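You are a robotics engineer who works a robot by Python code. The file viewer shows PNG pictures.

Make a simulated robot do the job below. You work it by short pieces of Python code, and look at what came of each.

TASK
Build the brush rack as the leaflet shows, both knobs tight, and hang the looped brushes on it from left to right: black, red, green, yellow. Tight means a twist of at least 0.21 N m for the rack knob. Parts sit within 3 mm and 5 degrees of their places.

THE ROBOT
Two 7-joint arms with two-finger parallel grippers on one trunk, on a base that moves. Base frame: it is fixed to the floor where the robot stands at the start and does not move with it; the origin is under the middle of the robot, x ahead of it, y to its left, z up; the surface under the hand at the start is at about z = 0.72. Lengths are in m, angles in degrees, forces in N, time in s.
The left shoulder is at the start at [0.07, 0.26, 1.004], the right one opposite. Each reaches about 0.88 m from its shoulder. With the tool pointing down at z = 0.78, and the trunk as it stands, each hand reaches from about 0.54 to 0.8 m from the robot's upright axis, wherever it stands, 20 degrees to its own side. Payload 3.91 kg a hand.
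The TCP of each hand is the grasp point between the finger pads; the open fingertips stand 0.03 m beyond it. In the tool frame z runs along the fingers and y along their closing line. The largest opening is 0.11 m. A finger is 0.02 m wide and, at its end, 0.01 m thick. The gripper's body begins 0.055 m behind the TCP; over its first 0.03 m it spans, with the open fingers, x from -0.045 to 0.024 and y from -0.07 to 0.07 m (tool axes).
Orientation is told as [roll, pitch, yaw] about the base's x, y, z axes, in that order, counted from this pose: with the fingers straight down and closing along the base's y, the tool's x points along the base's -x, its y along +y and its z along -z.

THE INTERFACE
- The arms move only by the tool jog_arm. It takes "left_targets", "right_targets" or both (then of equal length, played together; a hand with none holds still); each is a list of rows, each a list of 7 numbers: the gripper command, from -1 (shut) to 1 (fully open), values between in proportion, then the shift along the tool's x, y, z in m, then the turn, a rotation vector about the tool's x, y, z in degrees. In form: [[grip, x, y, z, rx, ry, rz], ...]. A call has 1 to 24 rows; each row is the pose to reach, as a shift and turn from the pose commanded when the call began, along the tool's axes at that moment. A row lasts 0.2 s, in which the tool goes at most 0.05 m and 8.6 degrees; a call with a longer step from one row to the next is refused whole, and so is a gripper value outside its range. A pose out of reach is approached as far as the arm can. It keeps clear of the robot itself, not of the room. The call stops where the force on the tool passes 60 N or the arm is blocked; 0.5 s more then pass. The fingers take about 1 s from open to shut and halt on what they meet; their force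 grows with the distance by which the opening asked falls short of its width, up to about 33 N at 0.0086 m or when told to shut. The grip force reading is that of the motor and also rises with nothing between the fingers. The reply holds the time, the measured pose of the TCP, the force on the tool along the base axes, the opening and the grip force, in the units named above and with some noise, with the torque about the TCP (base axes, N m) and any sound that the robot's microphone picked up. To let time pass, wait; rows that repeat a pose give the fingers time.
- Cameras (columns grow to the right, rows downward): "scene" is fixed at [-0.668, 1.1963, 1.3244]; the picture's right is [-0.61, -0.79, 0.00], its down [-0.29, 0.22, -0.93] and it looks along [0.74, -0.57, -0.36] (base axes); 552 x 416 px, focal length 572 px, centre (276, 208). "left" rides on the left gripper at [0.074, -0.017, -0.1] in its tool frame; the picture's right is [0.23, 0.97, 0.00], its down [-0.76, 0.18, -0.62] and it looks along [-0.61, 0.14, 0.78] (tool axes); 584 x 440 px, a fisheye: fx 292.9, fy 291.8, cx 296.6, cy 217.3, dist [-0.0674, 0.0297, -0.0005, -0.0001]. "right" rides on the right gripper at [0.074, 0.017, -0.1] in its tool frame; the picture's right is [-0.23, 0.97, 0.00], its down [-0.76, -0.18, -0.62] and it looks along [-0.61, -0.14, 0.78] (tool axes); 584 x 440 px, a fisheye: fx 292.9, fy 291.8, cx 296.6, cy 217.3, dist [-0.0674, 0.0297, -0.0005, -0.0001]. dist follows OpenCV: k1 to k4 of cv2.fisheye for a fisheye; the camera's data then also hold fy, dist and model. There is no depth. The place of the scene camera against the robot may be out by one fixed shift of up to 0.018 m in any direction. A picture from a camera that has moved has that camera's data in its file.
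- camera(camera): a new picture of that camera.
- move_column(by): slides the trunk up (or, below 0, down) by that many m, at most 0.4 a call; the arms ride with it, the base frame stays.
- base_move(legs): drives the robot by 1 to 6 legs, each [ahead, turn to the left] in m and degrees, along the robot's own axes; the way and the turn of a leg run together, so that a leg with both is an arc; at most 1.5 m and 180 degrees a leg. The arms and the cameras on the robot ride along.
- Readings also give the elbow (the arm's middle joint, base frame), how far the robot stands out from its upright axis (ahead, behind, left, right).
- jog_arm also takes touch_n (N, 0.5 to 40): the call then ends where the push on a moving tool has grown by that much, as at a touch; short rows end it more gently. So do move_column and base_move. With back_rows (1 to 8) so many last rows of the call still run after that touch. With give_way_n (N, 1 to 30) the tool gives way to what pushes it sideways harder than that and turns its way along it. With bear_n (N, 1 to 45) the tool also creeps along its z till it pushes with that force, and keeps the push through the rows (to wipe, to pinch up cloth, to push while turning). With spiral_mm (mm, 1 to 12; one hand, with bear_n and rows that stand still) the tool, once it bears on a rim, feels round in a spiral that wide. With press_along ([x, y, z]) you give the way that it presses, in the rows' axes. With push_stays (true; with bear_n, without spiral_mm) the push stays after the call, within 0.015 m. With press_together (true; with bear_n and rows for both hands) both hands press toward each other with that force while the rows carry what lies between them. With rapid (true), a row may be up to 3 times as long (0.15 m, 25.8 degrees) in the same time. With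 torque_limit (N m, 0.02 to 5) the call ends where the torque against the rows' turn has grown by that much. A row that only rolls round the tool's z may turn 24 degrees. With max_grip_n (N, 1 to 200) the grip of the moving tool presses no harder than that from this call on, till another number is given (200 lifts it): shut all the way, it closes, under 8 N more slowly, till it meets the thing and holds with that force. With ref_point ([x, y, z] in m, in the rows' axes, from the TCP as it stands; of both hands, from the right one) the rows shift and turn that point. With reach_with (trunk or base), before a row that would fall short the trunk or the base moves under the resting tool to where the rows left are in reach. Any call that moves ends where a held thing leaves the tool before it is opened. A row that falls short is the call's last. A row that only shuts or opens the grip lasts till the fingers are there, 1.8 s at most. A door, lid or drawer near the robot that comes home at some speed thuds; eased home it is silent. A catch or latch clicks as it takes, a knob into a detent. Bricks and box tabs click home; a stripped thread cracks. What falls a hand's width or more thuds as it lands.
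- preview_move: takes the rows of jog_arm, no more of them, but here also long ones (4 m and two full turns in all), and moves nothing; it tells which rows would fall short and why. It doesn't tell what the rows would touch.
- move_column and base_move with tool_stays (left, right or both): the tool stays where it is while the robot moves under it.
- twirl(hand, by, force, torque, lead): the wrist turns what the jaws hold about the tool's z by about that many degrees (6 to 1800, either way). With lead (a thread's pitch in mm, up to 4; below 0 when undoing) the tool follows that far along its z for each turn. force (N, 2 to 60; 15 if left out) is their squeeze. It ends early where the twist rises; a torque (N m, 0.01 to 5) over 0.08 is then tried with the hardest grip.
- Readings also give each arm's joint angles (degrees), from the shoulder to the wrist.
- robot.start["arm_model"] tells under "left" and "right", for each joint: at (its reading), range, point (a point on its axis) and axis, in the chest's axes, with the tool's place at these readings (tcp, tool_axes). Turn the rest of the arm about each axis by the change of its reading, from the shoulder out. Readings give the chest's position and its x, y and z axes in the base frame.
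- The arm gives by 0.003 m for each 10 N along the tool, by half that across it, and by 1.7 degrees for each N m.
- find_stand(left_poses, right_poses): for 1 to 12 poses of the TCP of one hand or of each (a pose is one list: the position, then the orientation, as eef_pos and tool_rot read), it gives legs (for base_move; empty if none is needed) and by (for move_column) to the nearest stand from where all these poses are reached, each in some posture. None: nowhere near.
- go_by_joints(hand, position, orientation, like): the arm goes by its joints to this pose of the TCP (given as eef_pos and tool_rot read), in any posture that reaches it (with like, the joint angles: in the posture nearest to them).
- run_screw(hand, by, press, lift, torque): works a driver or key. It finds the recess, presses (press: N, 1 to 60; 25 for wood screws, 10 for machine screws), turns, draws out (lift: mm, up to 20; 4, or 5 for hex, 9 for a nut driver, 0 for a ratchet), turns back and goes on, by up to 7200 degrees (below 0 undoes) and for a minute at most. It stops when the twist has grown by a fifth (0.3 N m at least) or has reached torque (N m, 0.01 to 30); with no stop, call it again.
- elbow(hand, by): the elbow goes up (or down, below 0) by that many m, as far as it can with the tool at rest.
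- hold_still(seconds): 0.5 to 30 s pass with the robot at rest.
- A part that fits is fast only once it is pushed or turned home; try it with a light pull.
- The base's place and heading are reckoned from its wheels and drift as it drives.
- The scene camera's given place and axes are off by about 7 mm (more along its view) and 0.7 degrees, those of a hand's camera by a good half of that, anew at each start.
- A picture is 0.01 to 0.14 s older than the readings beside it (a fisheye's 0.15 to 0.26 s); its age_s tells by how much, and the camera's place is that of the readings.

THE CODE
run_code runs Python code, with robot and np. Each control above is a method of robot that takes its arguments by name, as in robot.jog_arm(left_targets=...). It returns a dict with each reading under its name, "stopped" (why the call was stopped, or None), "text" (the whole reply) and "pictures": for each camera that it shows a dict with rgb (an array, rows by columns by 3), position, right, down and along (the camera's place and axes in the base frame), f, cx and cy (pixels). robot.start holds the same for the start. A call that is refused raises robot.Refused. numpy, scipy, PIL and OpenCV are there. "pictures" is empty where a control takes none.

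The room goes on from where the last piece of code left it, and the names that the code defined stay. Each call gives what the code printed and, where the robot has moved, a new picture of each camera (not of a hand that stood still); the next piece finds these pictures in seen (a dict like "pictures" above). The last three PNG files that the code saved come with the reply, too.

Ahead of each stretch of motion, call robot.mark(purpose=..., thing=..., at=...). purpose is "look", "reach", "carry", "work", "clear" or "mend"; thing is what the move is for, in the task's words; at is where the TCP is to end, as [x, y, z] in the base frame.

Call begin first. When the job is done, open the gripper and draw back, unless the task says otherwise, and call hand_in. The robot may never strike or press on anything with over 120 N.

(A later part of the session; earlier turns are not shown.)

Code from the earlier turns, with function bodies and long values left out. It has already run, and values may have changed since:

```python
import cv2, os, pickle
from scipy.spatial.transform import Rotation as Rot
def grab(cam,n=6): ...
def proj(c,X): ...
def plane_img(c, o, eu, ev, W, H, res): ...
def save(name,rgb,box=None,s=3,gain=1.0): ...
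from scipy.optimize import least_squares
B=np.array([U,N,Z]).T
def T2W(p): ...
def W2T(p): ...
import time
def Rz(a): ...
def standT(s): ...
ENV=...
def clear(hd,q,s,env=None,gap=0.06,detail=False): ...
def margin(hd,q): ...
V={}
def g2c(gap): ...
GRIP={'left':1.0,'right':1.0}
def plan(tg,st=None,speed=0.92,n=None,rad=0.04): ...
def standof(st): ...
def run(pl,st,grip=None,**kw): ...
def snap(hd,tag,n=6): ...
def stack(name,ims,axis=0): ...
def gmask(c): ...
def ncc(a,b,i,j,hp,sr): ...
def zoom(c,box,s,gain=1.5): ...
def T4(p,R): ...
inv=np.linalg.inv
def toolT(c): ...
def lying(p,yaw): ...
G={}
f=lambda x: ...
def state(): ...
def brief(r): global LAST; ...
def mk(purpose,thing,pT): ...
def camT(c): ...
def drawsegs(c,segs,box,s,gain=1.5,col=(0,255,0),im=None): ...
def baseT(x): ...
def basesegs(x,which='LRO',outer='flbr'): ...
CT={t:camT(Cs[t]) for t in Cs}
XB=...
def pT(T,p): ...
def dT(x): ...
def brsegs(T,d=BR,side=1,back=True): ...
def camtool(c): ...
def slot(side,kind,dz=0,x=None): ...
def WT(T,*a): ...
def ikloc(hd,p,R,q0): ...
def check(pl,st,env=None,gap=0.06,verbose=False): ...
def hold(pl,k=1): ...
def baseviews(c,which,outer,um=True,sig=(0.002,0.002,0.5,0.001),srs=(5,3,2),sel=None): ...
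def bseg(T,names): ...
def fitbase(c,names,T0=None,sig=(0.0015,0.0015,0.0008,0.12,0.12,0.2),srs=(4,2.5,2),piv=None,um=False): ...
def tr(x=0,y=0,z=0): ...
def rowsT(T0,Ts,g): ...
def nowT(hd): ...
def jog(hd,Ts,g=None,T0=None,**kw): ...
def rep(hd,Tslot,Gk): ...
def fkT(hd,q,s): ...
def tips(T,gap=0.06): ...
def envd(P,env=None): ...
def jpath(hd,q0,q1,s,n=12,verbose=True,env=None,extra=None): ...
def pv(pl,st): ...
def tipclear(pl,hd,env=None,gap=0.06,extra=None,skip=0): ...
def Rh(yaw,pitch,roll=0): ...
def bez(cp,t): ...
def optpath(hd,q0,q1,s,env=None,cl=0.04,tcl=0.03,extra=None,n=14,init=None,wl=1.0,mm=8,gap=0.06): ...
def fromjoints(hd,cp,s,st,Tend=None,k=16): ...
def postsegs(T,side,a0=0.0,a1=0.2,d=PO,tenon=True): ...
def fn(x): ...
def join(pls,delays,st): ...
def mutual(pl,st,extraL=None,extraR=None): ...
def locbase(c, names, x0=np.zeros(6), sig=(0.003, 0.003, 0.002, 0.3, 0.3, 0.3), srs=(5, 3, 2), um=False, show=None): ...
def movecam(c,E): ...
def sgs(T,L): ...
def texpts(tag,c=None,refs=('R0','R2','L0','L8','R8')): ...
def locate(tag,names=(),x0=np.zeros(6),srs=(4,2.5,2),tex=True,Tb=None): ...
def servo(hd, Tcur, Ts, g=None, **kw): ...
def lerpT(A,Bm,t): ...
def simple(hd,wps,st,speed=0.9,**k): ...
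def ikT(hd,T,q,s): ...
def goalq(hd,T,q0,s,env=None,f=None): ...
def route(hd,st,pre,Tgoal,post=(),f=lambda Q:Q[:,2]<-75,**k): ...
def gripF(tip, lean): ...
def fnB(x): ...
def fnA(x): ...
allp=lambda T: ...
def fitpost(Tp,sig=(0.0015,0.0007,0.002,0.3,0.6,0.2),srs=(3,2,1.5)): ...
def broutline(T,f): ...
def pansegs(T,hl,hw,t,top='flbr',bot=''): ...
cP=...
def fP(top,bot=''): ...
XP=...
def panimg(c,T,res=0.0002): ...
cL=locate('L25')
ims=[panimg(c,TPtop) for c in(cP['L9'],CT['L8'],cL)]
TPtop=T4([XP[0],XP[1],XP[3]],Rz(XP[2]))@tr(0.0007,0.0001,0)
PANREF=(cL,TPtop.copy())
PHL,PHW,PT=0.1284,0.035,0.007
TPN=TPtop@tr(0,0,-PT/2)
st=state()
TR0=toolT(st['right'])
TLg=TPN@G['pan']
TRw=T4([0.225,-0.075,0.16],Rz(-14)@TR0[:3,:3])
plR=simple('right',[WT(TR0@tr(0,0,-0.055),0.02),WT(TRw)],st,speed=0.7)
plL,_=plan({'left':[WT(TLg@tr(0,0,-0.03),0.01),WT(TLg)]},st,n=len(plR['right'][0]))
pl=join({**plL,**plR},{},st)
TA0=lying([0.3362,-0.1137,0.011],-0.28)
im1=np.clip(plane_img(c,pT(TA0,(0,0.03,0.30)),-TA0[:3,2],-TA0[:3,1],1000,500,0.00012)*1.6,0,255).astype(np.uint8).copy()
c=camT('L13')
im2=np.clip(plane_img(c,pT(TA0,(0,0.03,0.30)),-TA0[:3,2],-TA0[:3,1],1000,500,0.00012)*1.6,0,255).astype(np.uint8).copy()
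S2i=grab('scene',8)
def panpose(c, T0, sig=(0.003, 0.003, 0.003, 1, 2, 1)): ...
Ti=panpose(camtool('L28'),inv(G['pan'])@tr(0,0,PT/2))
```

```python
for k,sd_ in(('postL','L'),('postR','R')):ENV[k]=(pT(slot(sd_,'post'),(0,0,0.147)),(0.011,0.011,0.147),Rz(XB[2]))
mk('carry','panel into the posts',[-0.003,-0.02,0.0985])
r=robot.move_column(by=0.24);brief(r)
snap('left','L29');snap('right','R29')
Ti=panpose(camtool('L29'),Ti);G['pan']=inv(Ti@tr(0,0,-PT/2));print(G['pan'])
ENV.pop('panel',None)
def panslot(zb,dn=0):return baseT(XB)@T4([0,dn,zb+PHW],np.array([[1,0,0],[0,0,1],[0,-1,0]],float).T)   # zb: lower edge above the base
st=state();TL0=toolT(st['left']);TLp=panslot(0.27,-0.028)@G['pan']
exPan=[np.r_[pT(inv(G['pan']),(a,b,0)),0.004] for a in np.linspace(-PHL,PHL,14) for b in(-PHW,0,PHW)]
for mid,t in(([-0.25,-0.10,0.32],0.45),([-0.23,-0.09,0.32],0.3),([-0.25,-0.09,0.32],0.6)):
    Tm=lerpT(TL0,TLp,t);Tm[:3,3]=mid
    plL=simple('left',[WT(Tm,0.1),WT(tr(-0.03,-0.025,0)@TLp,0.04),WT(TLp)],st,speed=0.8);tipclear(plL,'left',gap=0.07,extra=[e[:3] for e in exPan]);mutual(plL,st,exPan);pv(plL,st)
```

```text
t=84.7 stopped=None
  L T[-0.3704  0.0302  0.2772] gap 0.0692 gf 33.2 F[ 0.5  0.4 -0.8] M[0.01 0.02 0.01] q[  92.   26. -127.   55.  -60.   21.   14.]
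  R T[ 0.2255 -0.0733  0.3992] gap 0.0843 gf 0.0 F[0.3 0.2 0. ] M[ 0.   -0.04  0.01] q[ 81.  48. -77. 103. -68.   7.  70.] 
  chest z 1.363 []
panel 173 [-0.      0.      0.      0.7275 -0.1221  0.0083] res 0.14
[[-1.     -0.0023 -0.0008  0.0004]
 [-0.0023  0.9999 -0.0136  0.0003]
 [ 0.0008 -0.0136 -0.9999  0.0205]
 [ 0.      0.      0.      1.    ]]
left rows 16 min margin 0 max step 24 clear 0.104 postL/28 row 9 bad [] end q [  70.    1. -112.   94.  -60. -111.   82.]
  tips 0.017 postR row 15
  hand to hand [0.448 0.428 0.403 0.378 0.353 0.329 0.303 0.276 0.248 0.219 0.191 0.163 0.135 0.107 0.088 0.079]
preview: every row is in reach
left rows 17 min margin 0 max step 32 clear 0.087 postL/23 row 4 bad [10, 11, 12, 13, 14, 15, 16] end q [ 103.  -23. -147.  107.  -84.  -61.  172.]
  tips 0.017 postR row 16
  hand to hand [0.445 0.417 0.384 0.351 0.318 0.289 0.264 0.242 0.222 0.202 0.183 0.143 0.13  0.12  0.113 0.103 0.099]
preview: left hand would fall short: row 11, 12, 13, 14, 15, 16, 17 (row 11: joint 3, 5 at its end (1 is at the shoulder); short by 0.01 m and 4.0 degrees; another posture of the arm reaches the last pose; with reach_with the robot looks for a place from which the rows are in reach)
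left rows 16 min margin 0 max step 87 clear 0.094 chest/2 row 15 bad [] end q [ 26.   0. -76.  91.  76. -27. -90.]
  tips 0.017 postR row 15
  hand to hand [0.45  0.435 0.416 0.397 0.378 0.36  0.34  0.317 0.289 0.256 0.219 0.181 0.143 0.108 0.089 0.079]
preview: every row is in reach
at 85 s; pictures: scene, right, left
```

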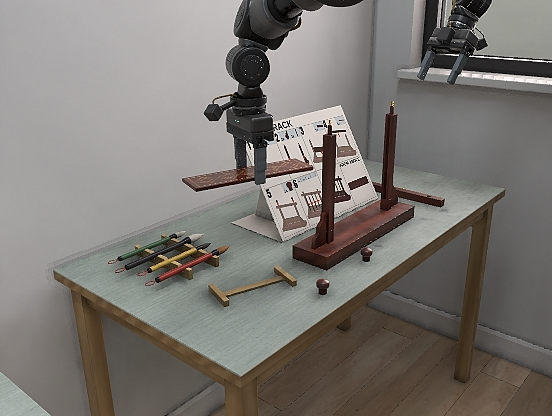

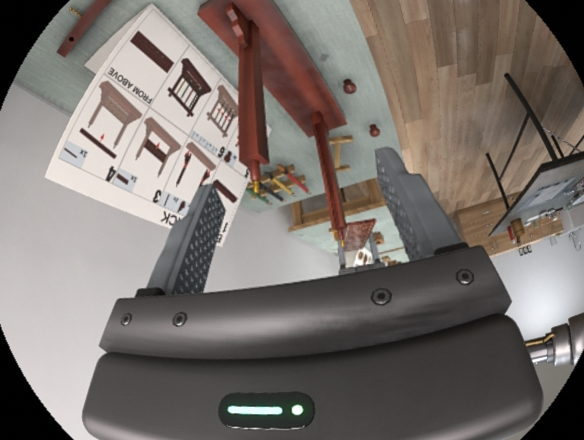

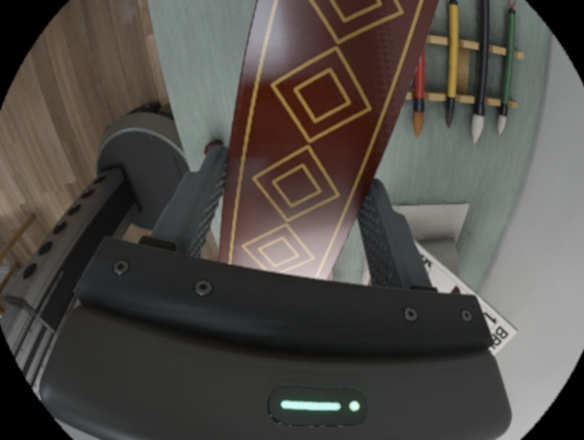

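```python
def score(hd,pl,st,env=None,extra=None,tcl=0.015,gap=0.06,skip=0):
    s=standof(st);t,Rs=standT(s);P,R=pl[hd];q=st[hd]['q'].copy();mm=99;mx=0;cl=9;tc=9
    for i in range(len(P)):
        T=T4(W2T(P[i]),B.T@R[i]);qn,ok=ikloc(hd,Rs.T@(T[:3,3]-t),Rs.T@T[:3,:3],q)
        if not ok:return None
        mx=max(mx,np.abs(qn-q).max());q=qn
        if i>=1:mm=min(mm,margin(hd,q))
        cl=min(cl,clear(hd,q,s,env,gap)[0])
        if i>=skip:pts=tips(T,gap) if extra is None else np.r_[tips(T,gap),np.array(extra)[:,:3]@T[:3,:3].T+T[:3,3]];tc=min(tc,envd(pts,env)[0])
    return dict(mm=mm,mx=mx,cl=cl,tc=tc,n=len(P),q=q,me=margin(hd,q))
def search(hd,st,pre,Ta,Tb,post,mids,ntry=60,rs=25,ps=0.03,speed=0.9,tcl=0.015,cl=0.02,seed=0,**k):
    rg=np.random.default_rng(seed);bestv=None
    x=np.zeros((len(mids),6))
    for it in range(ntry):
        xx=x+(0 if it==0 else rg.normal(size=x.shape)*([ps]*3+[rs]*3)*(1 if it<ntry/2 else 0.4));wp=[WT(a,0.02) for a in pre]
        for (p,t),d in zip(mids,xx):
            Tm=lerpT(Ta,Tb,t);Tm[:3,3]=np.array(p)+d[:3];Tm[:3,:3]=Rot.from_rotvec(d[3:],degrees=True).as_matrix()@Tm[:3,:3];wp.append(WT(Tm,0.15))
        wp+=[WT(a,0.03) for a in [Tb]+list(post)];pl,_=plan({hd:wp},st,speed=speed);sc=score(hd,pl,st,**k)
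        if sc is None:continue
        v=min(sc['mm'],12)+0.5*min(sc['me'],20)-0.6*max(0,sc['mx']-11)-1.0*sc['n']-1000*max(0,tcl-sc['tc'])-1000*max(0,cl-sc['cl'])
        if bestv is None or v>bestv[0]:bestv=(v,sc,pl,xx);x=xx
    if bestv is None:print('no path');return None
    print({a:np.round(b,3) for a,b in bestv[1].items()},bestv[3].round(2));return bestv[2]
t0=time.time()
plL=search('left',st,[],TL0,tr(-0.03,-0.025,0)@TLp,[TLp],[([-0.25,-0.10,0.32],0.5)],ntry=90,extra=exPan,gap=0.07,speed=0.85);print(time.time()-t0)
check(plL,st,verbose=True);tipclear(plL,'left',gap=0.07,extra=[e[:3] for e in exPan]);mutual(plL,st,exPan);ok=pv(plL,st)
```

```text
{'mm': np.float64(5.215), 'mx': np.float64(14.854), 'cl': np.float64(0.082), 'tc': np.float64(0.017), 'n': np.int64(15), 'q': array([  80.834,   -3.155, -134.075,   97.923,  -13.229, -106.531,   56.961]), 'me': np.float64(8.469)} [[  0.02   0.02  -0.01 -10.38  -1.45  -5.86]]
15.817444801330566
    0 [  93.   30. -123.   64.  -59.   15.   19.] 0.155 postL 23
    1 [  93.   36. -119.   79.  -56.    4.   26.] 0.132 postL 23
    2 [  93.   41. -117.   93.  -52.   -8.   33.] 0.110 postL 23
    3 [  92.   43. -116.  104.  -49.  -20.   39.] 0.093 postL 23
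    4 [  91.   44. -115.  113.  -46.  -32.   44.] 0.087 postL 23
    5 [  89.   42. -115.  118.  -43.  -44.   47.] 0.088 postL 28
    6 [  86.   39. -115.  121.  -40.  -56.   49.] 0.084 postL 28
    7 [  83.   36. -115.  123.  -34.  -68.   47.] 0.085 postL 28
    8 [  88.   27. -129.  123.  -20.  -78.   49.] 0.089 postL 28
    9 [  89.   18. -135.  120.  -14.  -88.   52.] 0.095 postL 28
    10 [  87.   12. -136.  117.  -13.  -96.   55.] 0.104 postL 28
    11 [  84.    6. -136.  113.  -13. -104.   57.] 0.118 postL 28
    12 [  82.    1. -136.  107.  -13. -110.   59.] 0.128 postL 27
    13 [  81.   -2. -135.  101.  -13. -109.   58.] 0.135 postL 27
    14 [  81.   -3. -134.   98.  -13. -107.   57.] 0.124 postR 15
left rows 15 min margin 5 max step 15 clear 0.084 postL/28 row 6 bad [] end q [  81.   -3. -134.   98.  -13. -107.   57.]
  tips 0.017 postR row 14
  hand to hand [0.444 0.416 0.382 0.348 0.317 0.288 0.26  0.233 0.207 0.182 0.157 0.133 0.109 0.089 0.079]
preview: every row is in reach
at 85 s; pictures: scene
```

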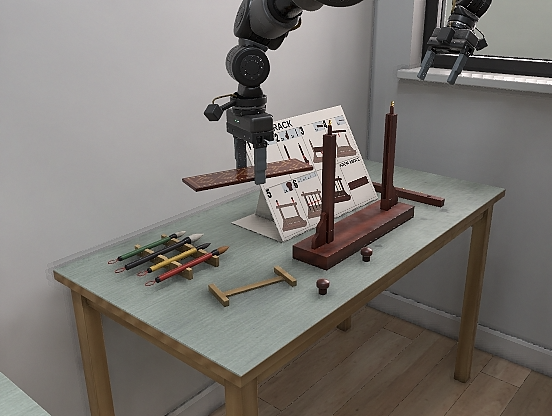

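```python
assert ok
r=run(hold(plL),st)
snap('left','L30');snap('right','R30')
S3i=grab('scene',8)
```

```text
t=88.3 stopped=None
  L T[-0.004  -0.0495  0.3384] gap 0.0692 gf 33.1 F[ 0.4 -0.2 -1. ] M[-0.04 -0.01  0.02] q[  80.   -2. -131.   98.  -20. -107.   61.]
  R T[ 0.2253 -0.073   0.4015] gap 0.0843 gf 0.1 F[0.4 0.6 0. ] M[ 0.02 -0.05  0.04] q[ 80.  48. -77. 103. -68.   6.  70.] 
  chest z 1.364 []
at 88 s; pictures: scene, left
```

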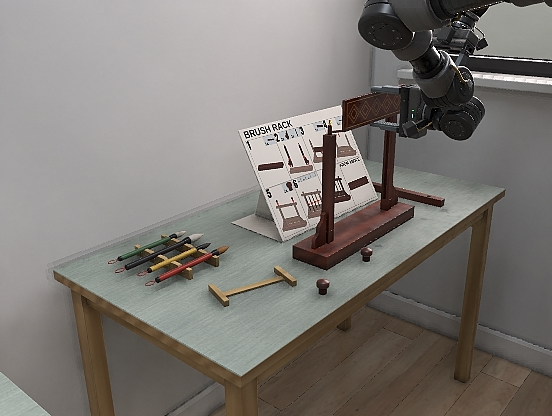

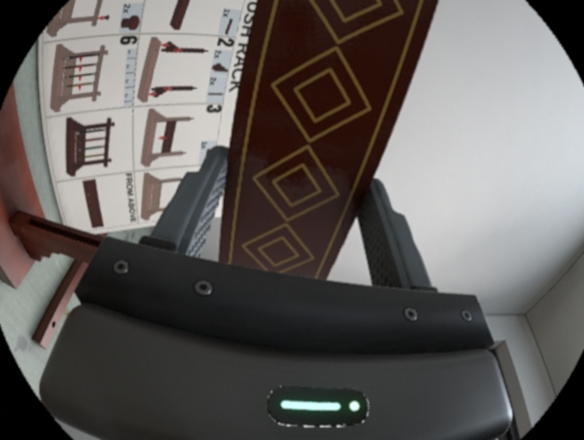

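```python
nR=[('r',-0.05,0.05),('f',-0.2,0.2),('b',0.15,0.2),('l',-0.05,-0.02)]
cR=locate('R30',nR);cL=locate('L30',[('b',-0.02,0.11)])
Ti=panpose(camtool('L30'),Ti);G['pan']=inv(Ti@tr(0,0,-PT/2));print(G['pan'])
Tpan=cL['T']@inv(G['pan']);E=inv(panslot(0.27))@Tpan;print('panel in slot (u,up,front)',E[:3,3]*1e3,Rot.from_matrix(E[:3,:3]).as_rotvec(degrees=True))
def boxsegs(T,hx,hy,hz,z0=None):
    out=[]
    for a in(-1,1):
        for b in(-1,1):
            out+=[((-hx,a*hy,b*hz),(hx,a*hy,b*hz)),((a*hx,-hy,b*hz),(a*hx,hy,b*hz)),((a*hx,b*hy,-hz),(a*hx,b*hy,hz))]
    return sgs(T,out)
pb=lambda T:boxsegs(T@tr(0,0,0.13),0.011,0.011,0.13)+sgs(T,[((0,0,0.26),(0,0,0.293))])
bx=(220,100,400,290)
stack('a.png',[drawsegs(cR,boxsegs(Tpan,PHL,PHW,PT/2)+pb(slot('R','post'))+pb(slot('L','post')),bx,5,1.6),zoom(cR,bx,5,1.8)],1)
save('b.png',S3i['rgb'],(310,80,420,160),12,1.6)
```

```text
R30 {'leaf': 277, 'table': 18} tex only [-5.18  2.76  0.6   0.05 -0.02 -0.01] all [-5.31  2.62  0.83  0.03 -0.03 -0.05] res tex 0.13 edge 0.12
L30 {'leaf': 310} tex only [-0.19  1.66 -0.58 -0.14  0.12 -0.05] all [-0.2   1.41 -0.57 -0.13  0.13 -0.04] res tex 0.09 edge 0.07
panel 174 [-0.     -0.     -0.0001 -0.754  -0.031  -0.0517] res 0.13
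[[-1.     -0.0032 -0.0013  0.0004]
 [-0.0032  1.     -0.0004  0.0001]
 [ 0.0014 -0.0004 -1.      0.0205]
 [ 0.      0.      0.      1.    ]]
panel in slot (u,up,front) [-0.5228  1.4384 33.3014] [-0.5273 -0.4335  0.3277]
at 88 s; pictures: a.png, b.png
```

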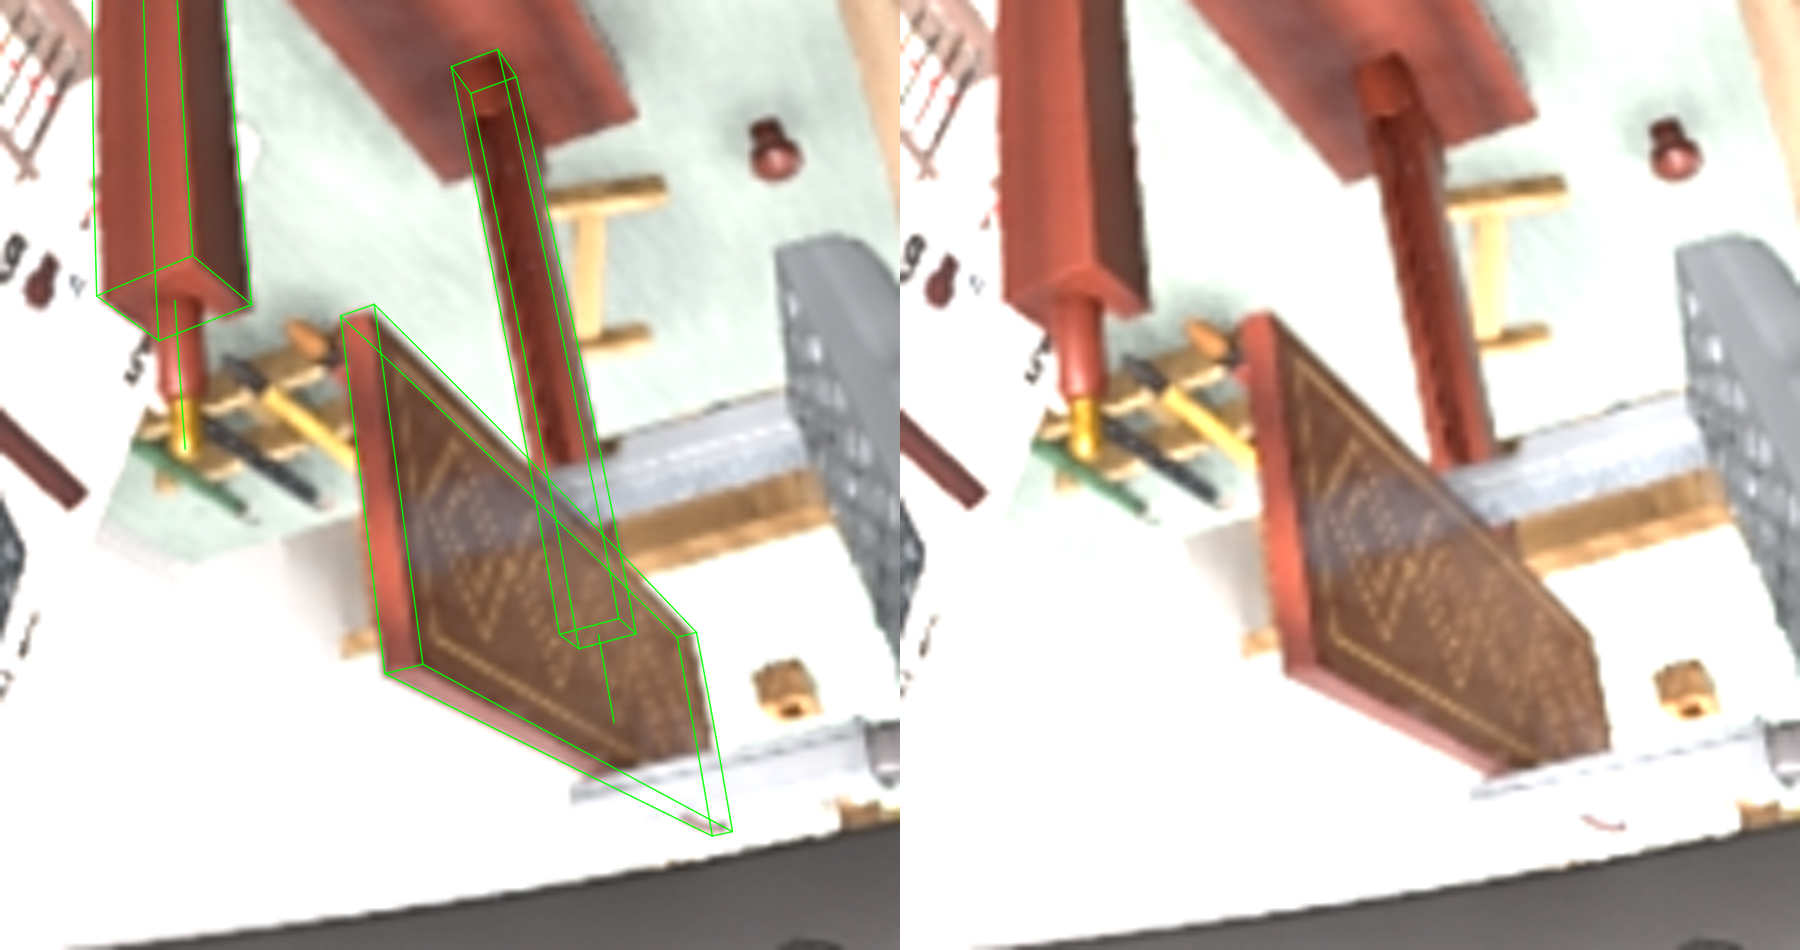

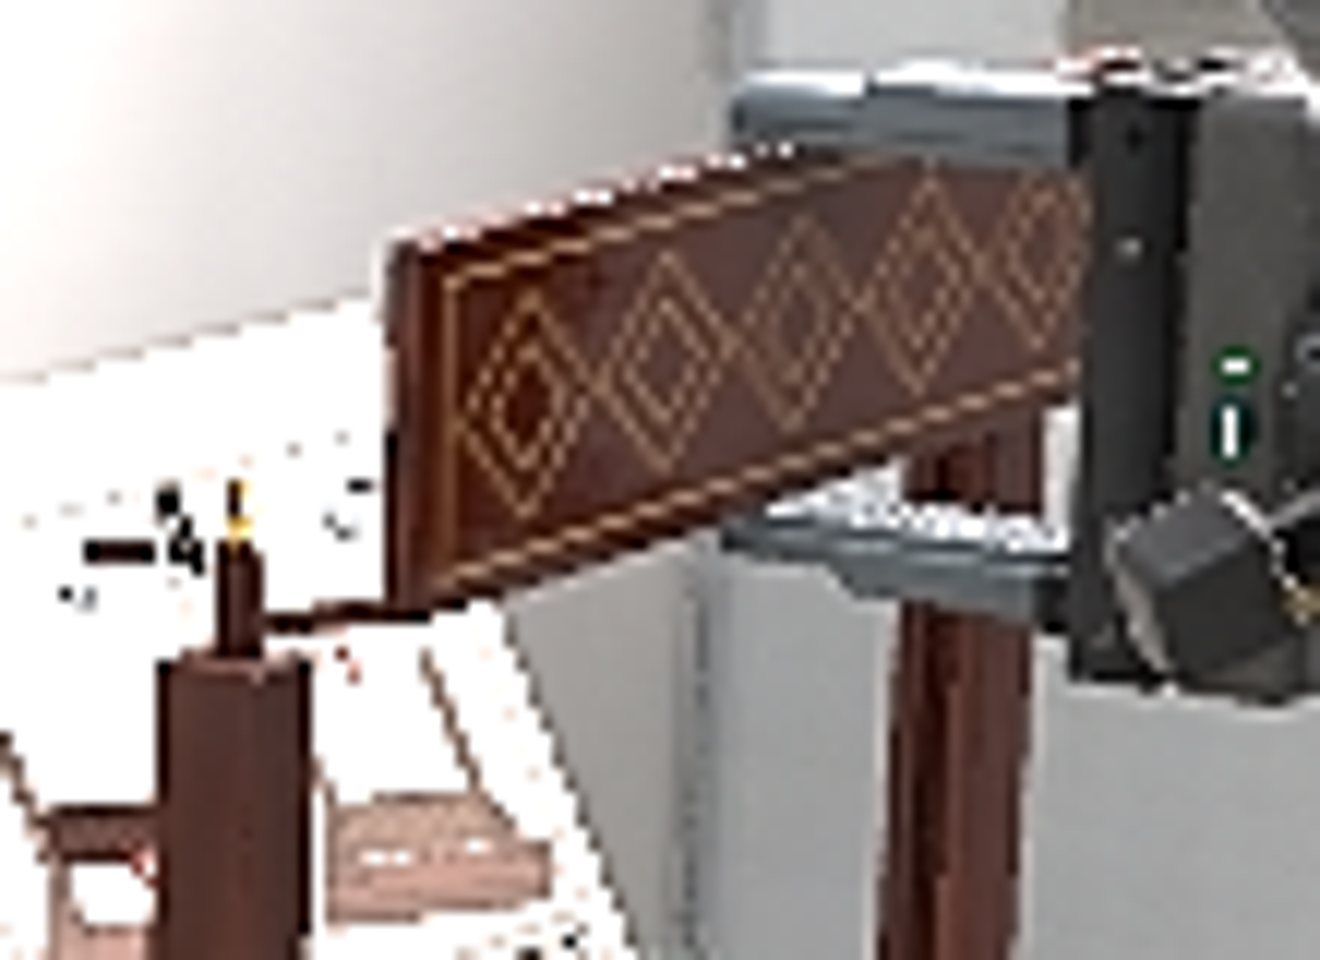

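```python
import time
save('a.png',V['R30']['rgb'],s=2,gain=1.3);save('b.png',V['L30']['rgb'],s=2,gain=1.3);S4=grab('scene');save('c.png',S4['rgb'],s=2,gain=1.2)
print(G['pan'].round(4),Tpan.round(4),PHW)
```

```text
[[-1.     -0.0032 -0.0013  0.0004]
 [-0.0032  1.     -0.0004  0.0001]
 [ 0.0014 -0.0004 -1.      0.0205]
 [ 0.      0.      0.      1.    ]] [[ 0.9998 -0.0056 -0.0165 -0.0039]
 [-0.0165  0.0093 -0.9998 -0.0318]
 [ 0.0058  0.9999  0.0092  0.3392]
 [ 0.      0.      0.      1.    ]] 0.035
at 88 s; pictures: a.png, b.png, c.png
```

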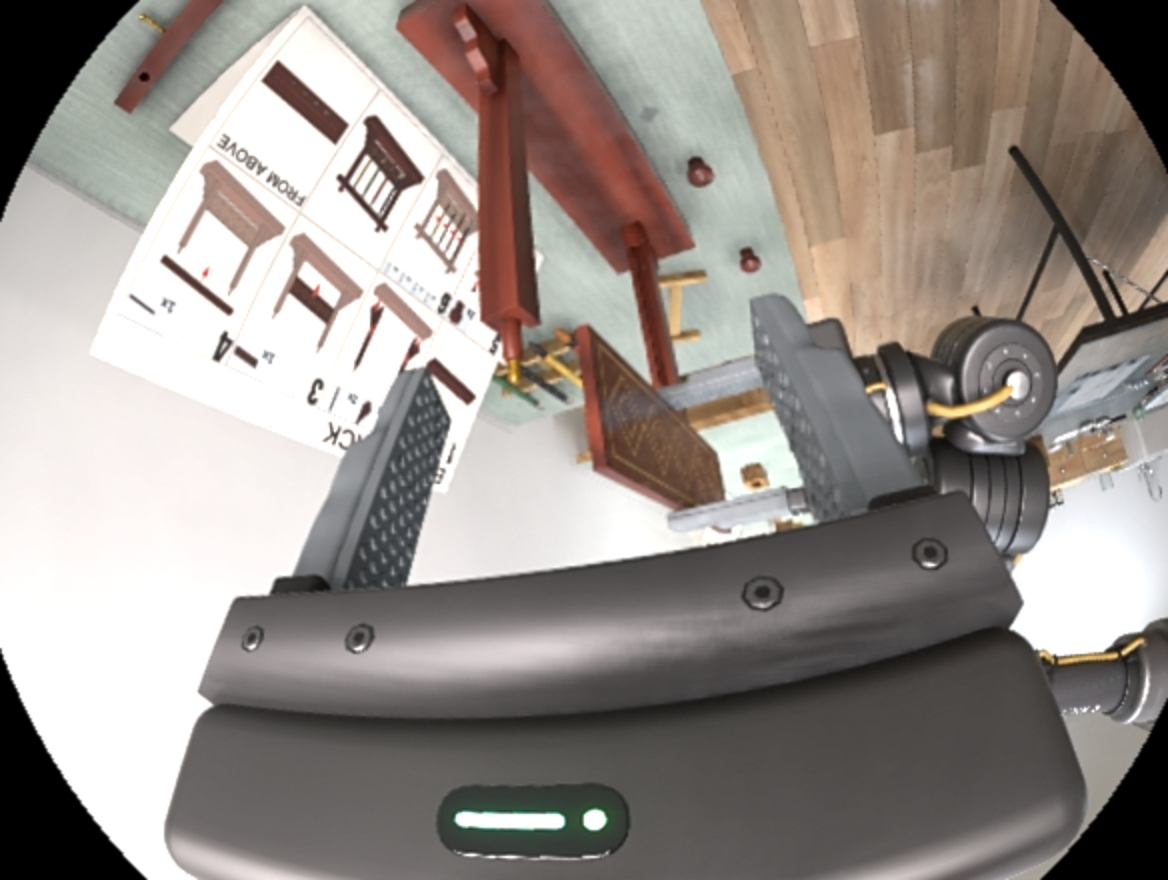

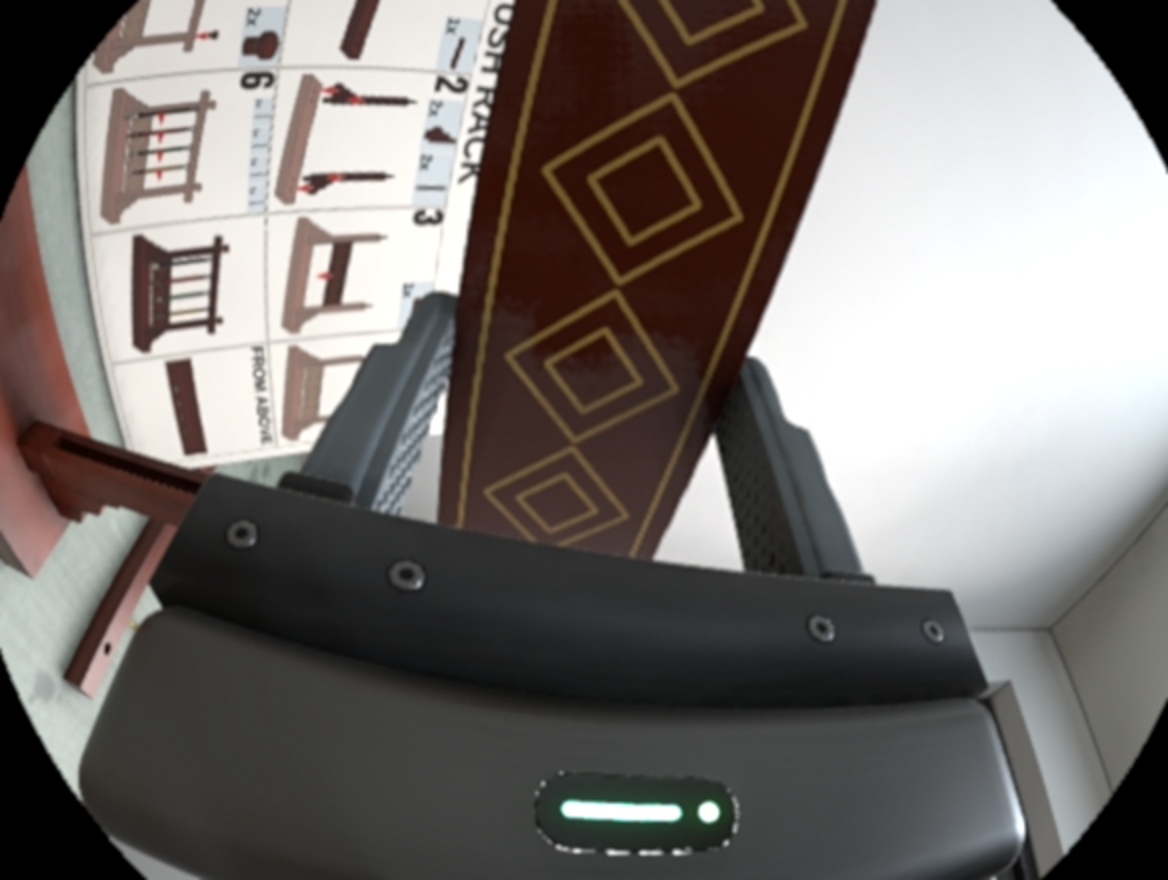

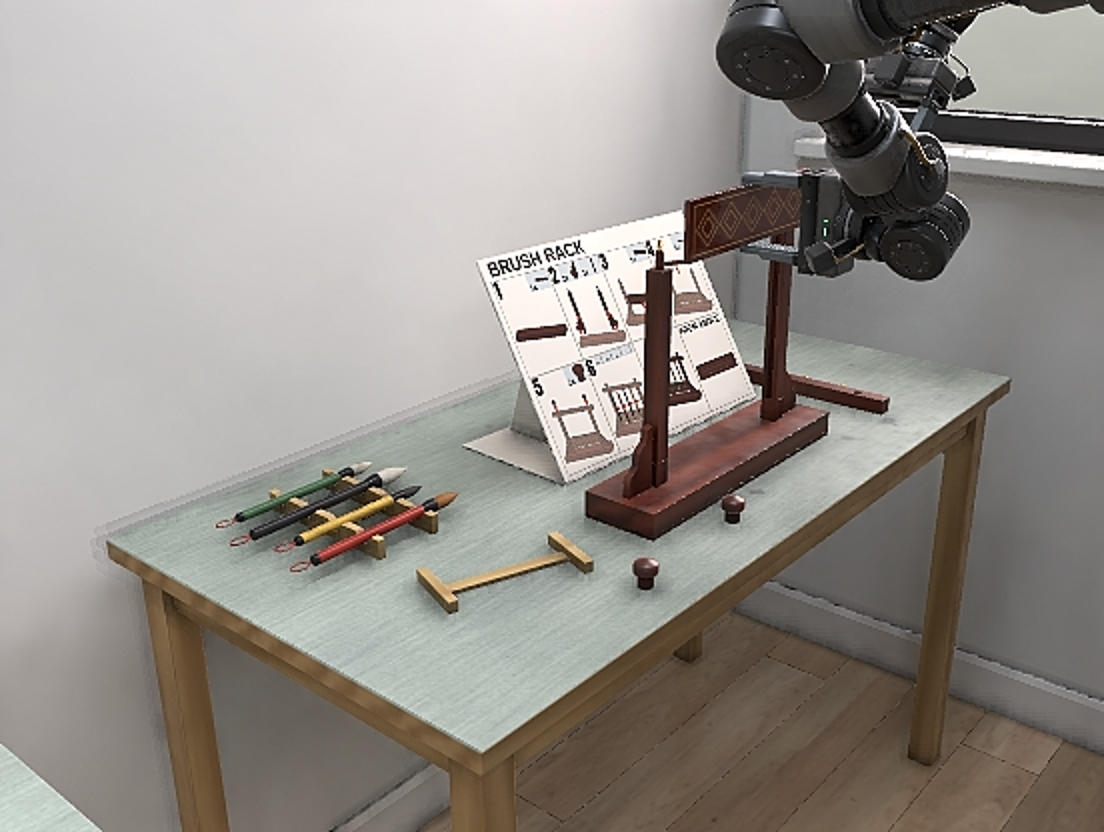

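```python
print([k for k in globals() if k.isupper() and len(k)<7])
for k in('PHL','PHT','PT','PHW','PL'):
    if k in globals():print(k,globals()[k])
Tf=panpose(cL,Tpan@tr(0,0,0.002));print((inv(Tpan)@Tf).round(4))
Tb=baseT(XB)
def postsegs(side,lean=(0,0),dz=0):
    T=Tb@tr(XB[6]*(1 if side=='R' else -1),0,dz)@dT([0,0,0,lean[0],lean[1],0])
    return T
segs=boxsegs(Tpan,0.1284,0.035,0.0037)
for s in'LR':
    T=postsegs(s);segs+=boxsegs(T@tr(0,0,0.13),0.011,0.011,0.13)+[(pT(T,(0,0,0.26)),pT(T,(0,0,0.293)))]
box=(225,110,385,270)
stack('a.png',[zoom(cR,box,5),drawsegs(cR,segs,box,5)],1)
```

```text
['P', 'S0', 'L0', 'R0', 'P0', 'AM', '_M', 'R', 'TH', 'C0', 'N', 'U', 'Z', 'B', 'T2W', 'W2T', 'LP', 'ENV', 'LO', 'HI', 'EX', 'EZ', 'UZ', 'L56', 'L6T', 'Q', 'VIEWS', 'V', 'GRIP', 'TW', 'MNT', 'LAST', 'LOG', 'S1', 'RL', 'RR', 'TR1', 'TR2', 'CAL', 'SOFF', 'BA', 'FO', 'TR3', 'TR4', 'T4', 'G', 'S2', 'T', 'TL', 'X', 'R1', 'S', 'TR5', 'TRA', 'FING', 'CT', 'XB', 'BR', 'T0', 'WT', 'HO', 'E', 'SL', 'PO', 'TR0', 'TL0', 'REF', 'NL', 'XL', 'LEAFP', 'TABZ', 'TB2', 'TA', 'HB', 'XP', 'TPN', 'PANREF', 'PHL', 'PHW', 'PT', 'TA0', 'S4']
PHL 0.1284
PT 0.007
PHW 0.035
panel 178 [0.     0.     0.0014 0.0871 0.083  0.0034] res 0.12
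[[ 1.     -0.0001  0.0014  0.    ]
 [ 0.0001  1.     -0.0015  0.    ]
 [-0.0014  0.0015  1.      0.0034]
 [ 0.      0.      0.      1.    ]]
at 88 s; pictures: a.png
```

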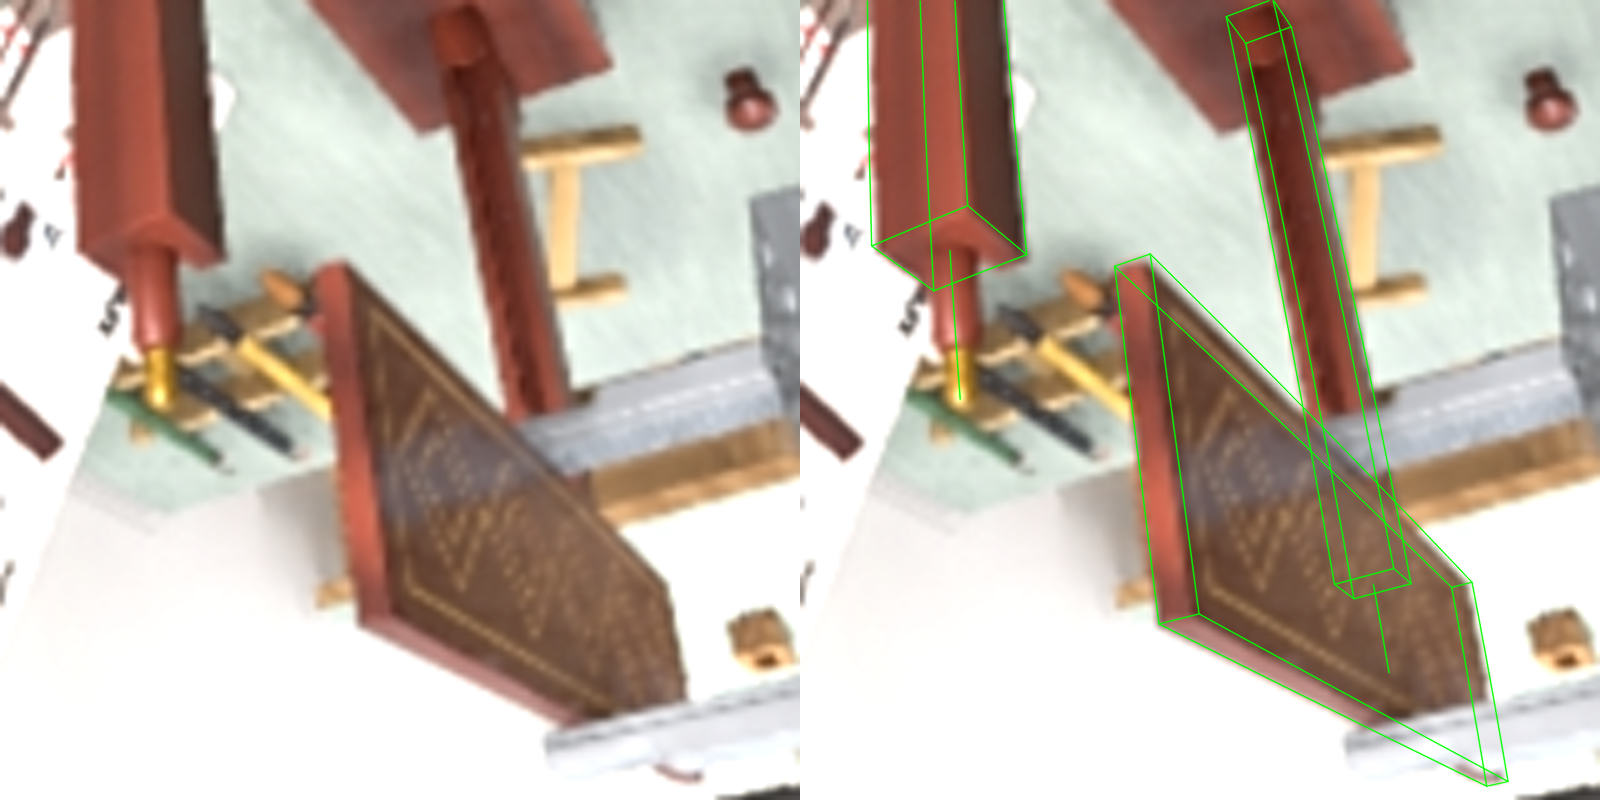

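```python
cR29=locate('R29',[('f',-0.2,0.2),('r',-0.05,0.05),('l',-0.05,0.0)])
def ps(side,x=(0,0,0)):
    T=postsegs(side,(x[0],x[1]),x[2]);return boxsegs(T@tr(0,0,0.13),0.011,0.011,0.13)+[(pT(T,(0,0,0.26)),pT(T,(0,0,0.293)))]
ims=[]
for c in(cR29,cR):
  for s in'LR':
    p=proj(c,pT(postsegs(s),(0,0,0.26))).round().astype(int);box=(p[0]-30,p[1]-40,p[0]+30,p[1]+40)
    ims.append(np.concatenate([zoom(c,box,6),drawsegs(c,ps(s),box,6)],0))
stack('a.png',ims,1)
save('b.png',V['R29']['rgb'],s=2,gain=1.3)
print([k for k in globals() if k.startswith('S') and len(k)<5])
```

```text
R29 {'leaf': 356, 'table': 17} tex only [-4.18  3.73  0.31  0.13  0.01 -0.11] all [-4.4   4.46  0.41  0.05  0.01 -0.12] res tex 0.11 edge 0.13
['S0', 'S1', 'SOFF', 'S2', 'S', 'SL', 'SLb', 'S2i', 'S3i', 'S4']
at 88 s; pictures: a.png, b.png
```

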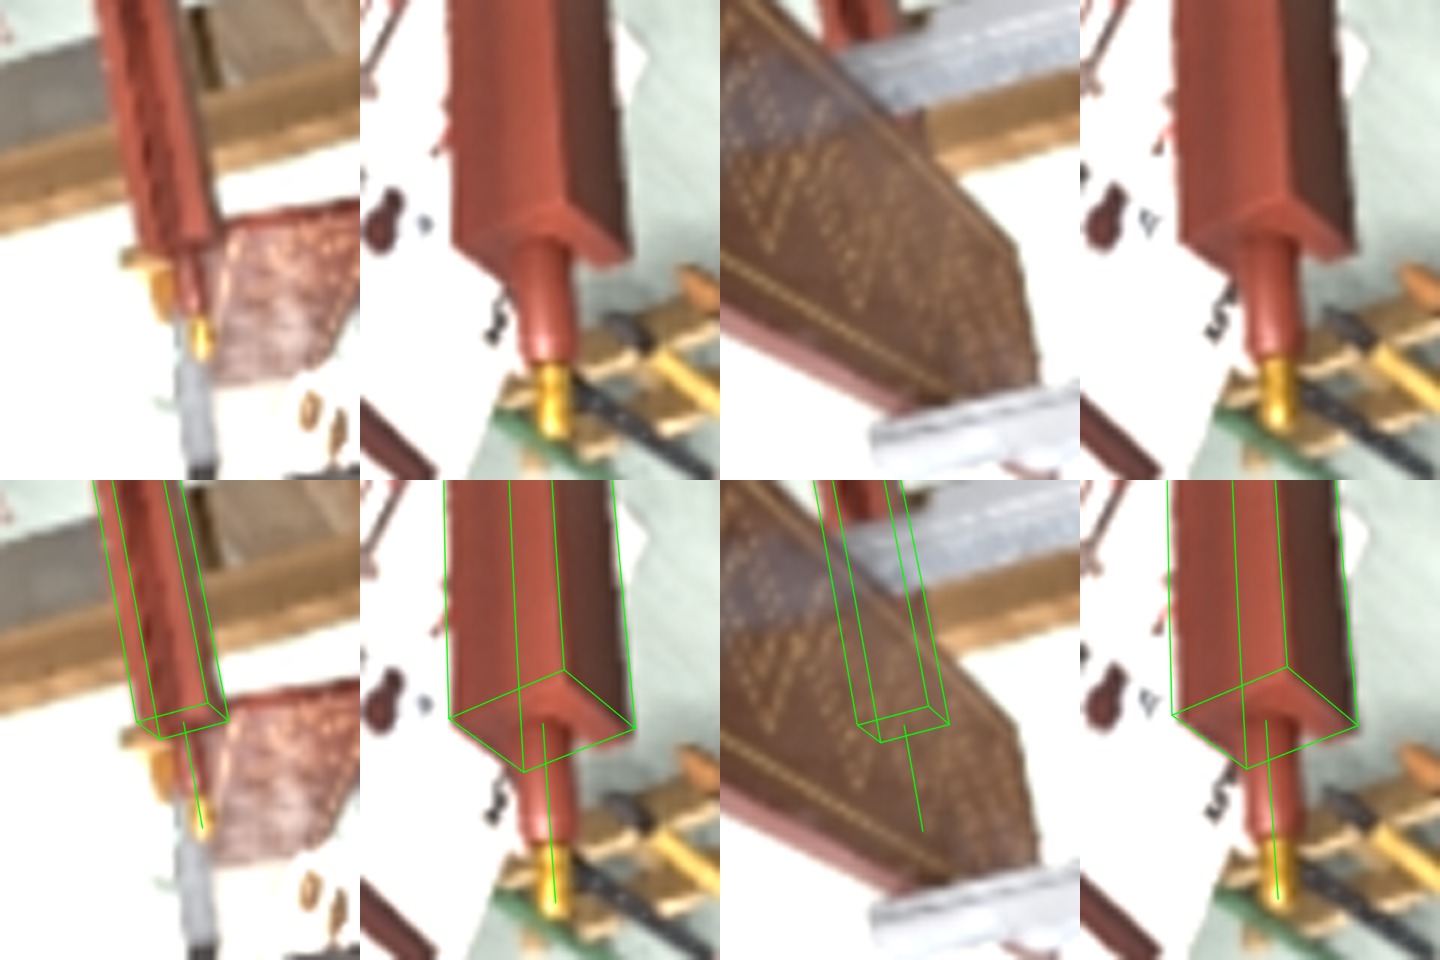

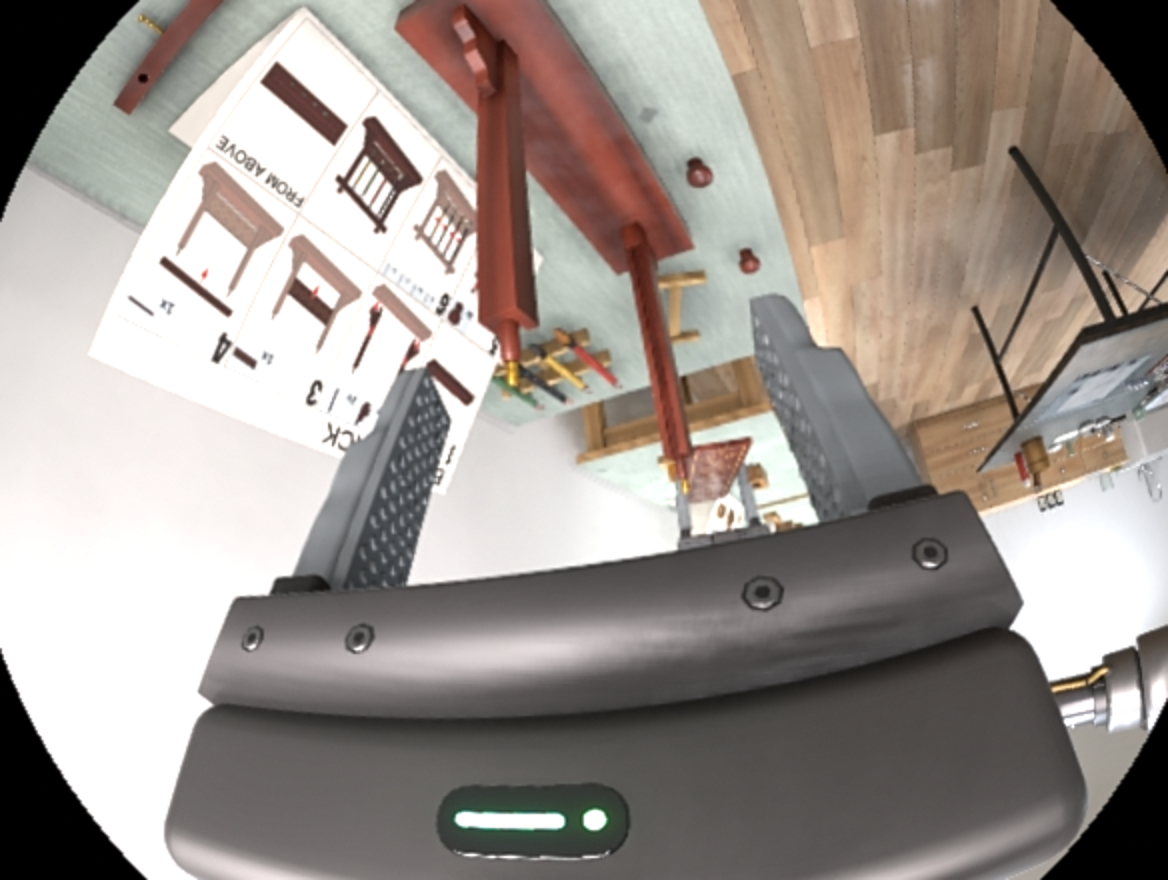

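```python
st=state();Tc=cL['T'];print(Tc.round(4),(Tpan@G['pan']).round(4))
Tg=tr(0,0.0002,0)@panslot(0.2665)@G['pan']
Ts=[]
for t,s_ in((0.5,0.2),(1,0.5),(1,0.8),(1,1),(1,1)):
    T=lerpT(Tc,Tg,t);T[1,3]=Tc[1,3]+(Tg[1,3]-Tc[1,3])*s_;T[2,3]=Tc[2,3]+(Tg[2,3]-Tc[2,3])*s_;Ts.append(T)
print(robot.preview_move(left_targets=rowsT(Tc,Ts,-1))['text'])
mk('carry','panel',Tg[:3,3])
r=servo('left',Tc,Ts,touch_n=5)
snap('left','L31');snap('right','R31')
cL=locate('L31',[('f',0.1,0.2)]);cR=locate('R31',[('f',-0.2,0.2),('r',-0.05,0.05),('l',-0.05,0.0)])
Tpan=cL['T']@inv(G['pan']);Tf=panpose(cL,Tpan@tr(0,0,0.0034));Tpan=Tf@tr(0,0,-0.0034)
E=inv(panslot(0.2665))@Tpan;print('rel',(E[:3,3]*1e3).round(1),Rot.from_matrix(E[:3,:3]).as_rotvec(degrees=True).round(2))
segs=boxsegs(Tpan,0.1284,0.035,0.0034)+ps('L')+ps('R');box=(225,110,385,270)
stack('a.png',[zoom(cR,box,5),drawsegs(cR,segs,box,5)],1)
```

```text
[[-0.9998 -0.0088  0.0152 -0.0038]
 [ 0.0151  0.0098  0.9998 -0.0523]
 [-0.0089  0.9999 -0.0096  0.3395]
 [ 0.      0.      0.      1.    ]] [[-0.9998 -0.0088  0.0152 -0.0038]
 [ 0.0151  0.0098  0.9998 -0.0523]
 [-0.0089  0.9999 -0.0096  0.3395]
 [ 0.      0.      0.      1.    ]]
every row is in reach
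t=90.2 stopped=None
  L T[-0.0043 -0.0157  0.3342] gap 0.0692 gf 33.2 F[-0.8 -0.1 -0.4] M[-0.03 -0.    0.  ] q[  81.   -4. -133.   92.  -20. -101.   63.]
  R T[ 0.2255 -0.0728  0.4014] gap 0.0843 gf 0.1 F[-0.7  0.2 -0.7] M[ 0.01 -0.    0.  ] q[ 80.  48. -77. 103. -68.   6.  70.] 
  chest z 1.364 []
numpy/_core/fromnumeric.py:3860: RuntimeWarning: Mean of empty slice.
  return _methods._mean(a, axis=axis, dtype=dtype,
numpy/_core/_methods.py:144: RuntimeWarning: invalid value encountered in scalar divide
  ret = ret.dtype.type(ret / rcount)
L31 {'leaf': 272} tex only [-0.86  4.19 -0.42  0.02  0.08  0.11] all [-0.86  4.19 -0.42  0.02  0.08  0.11] res tex 0.09 edge nan
R31 {'leaf': 281, 'table': 16} tex only [-4.66  2.99  0.32  0.04 -0.01 -0.  ] all [-4.74  3.06  0.3   0.03 -0.01 -0.01] res tex 0.11 edge 0.13
panel 179 [ 0.      0.      0.      0.1272 -0.0184 -0.014 ] res 0.12
rel [-1.4 -1.  -0.3] [-0.15 -0.03  0.02]
at 90 s; pictures: scene, left, a.png
```

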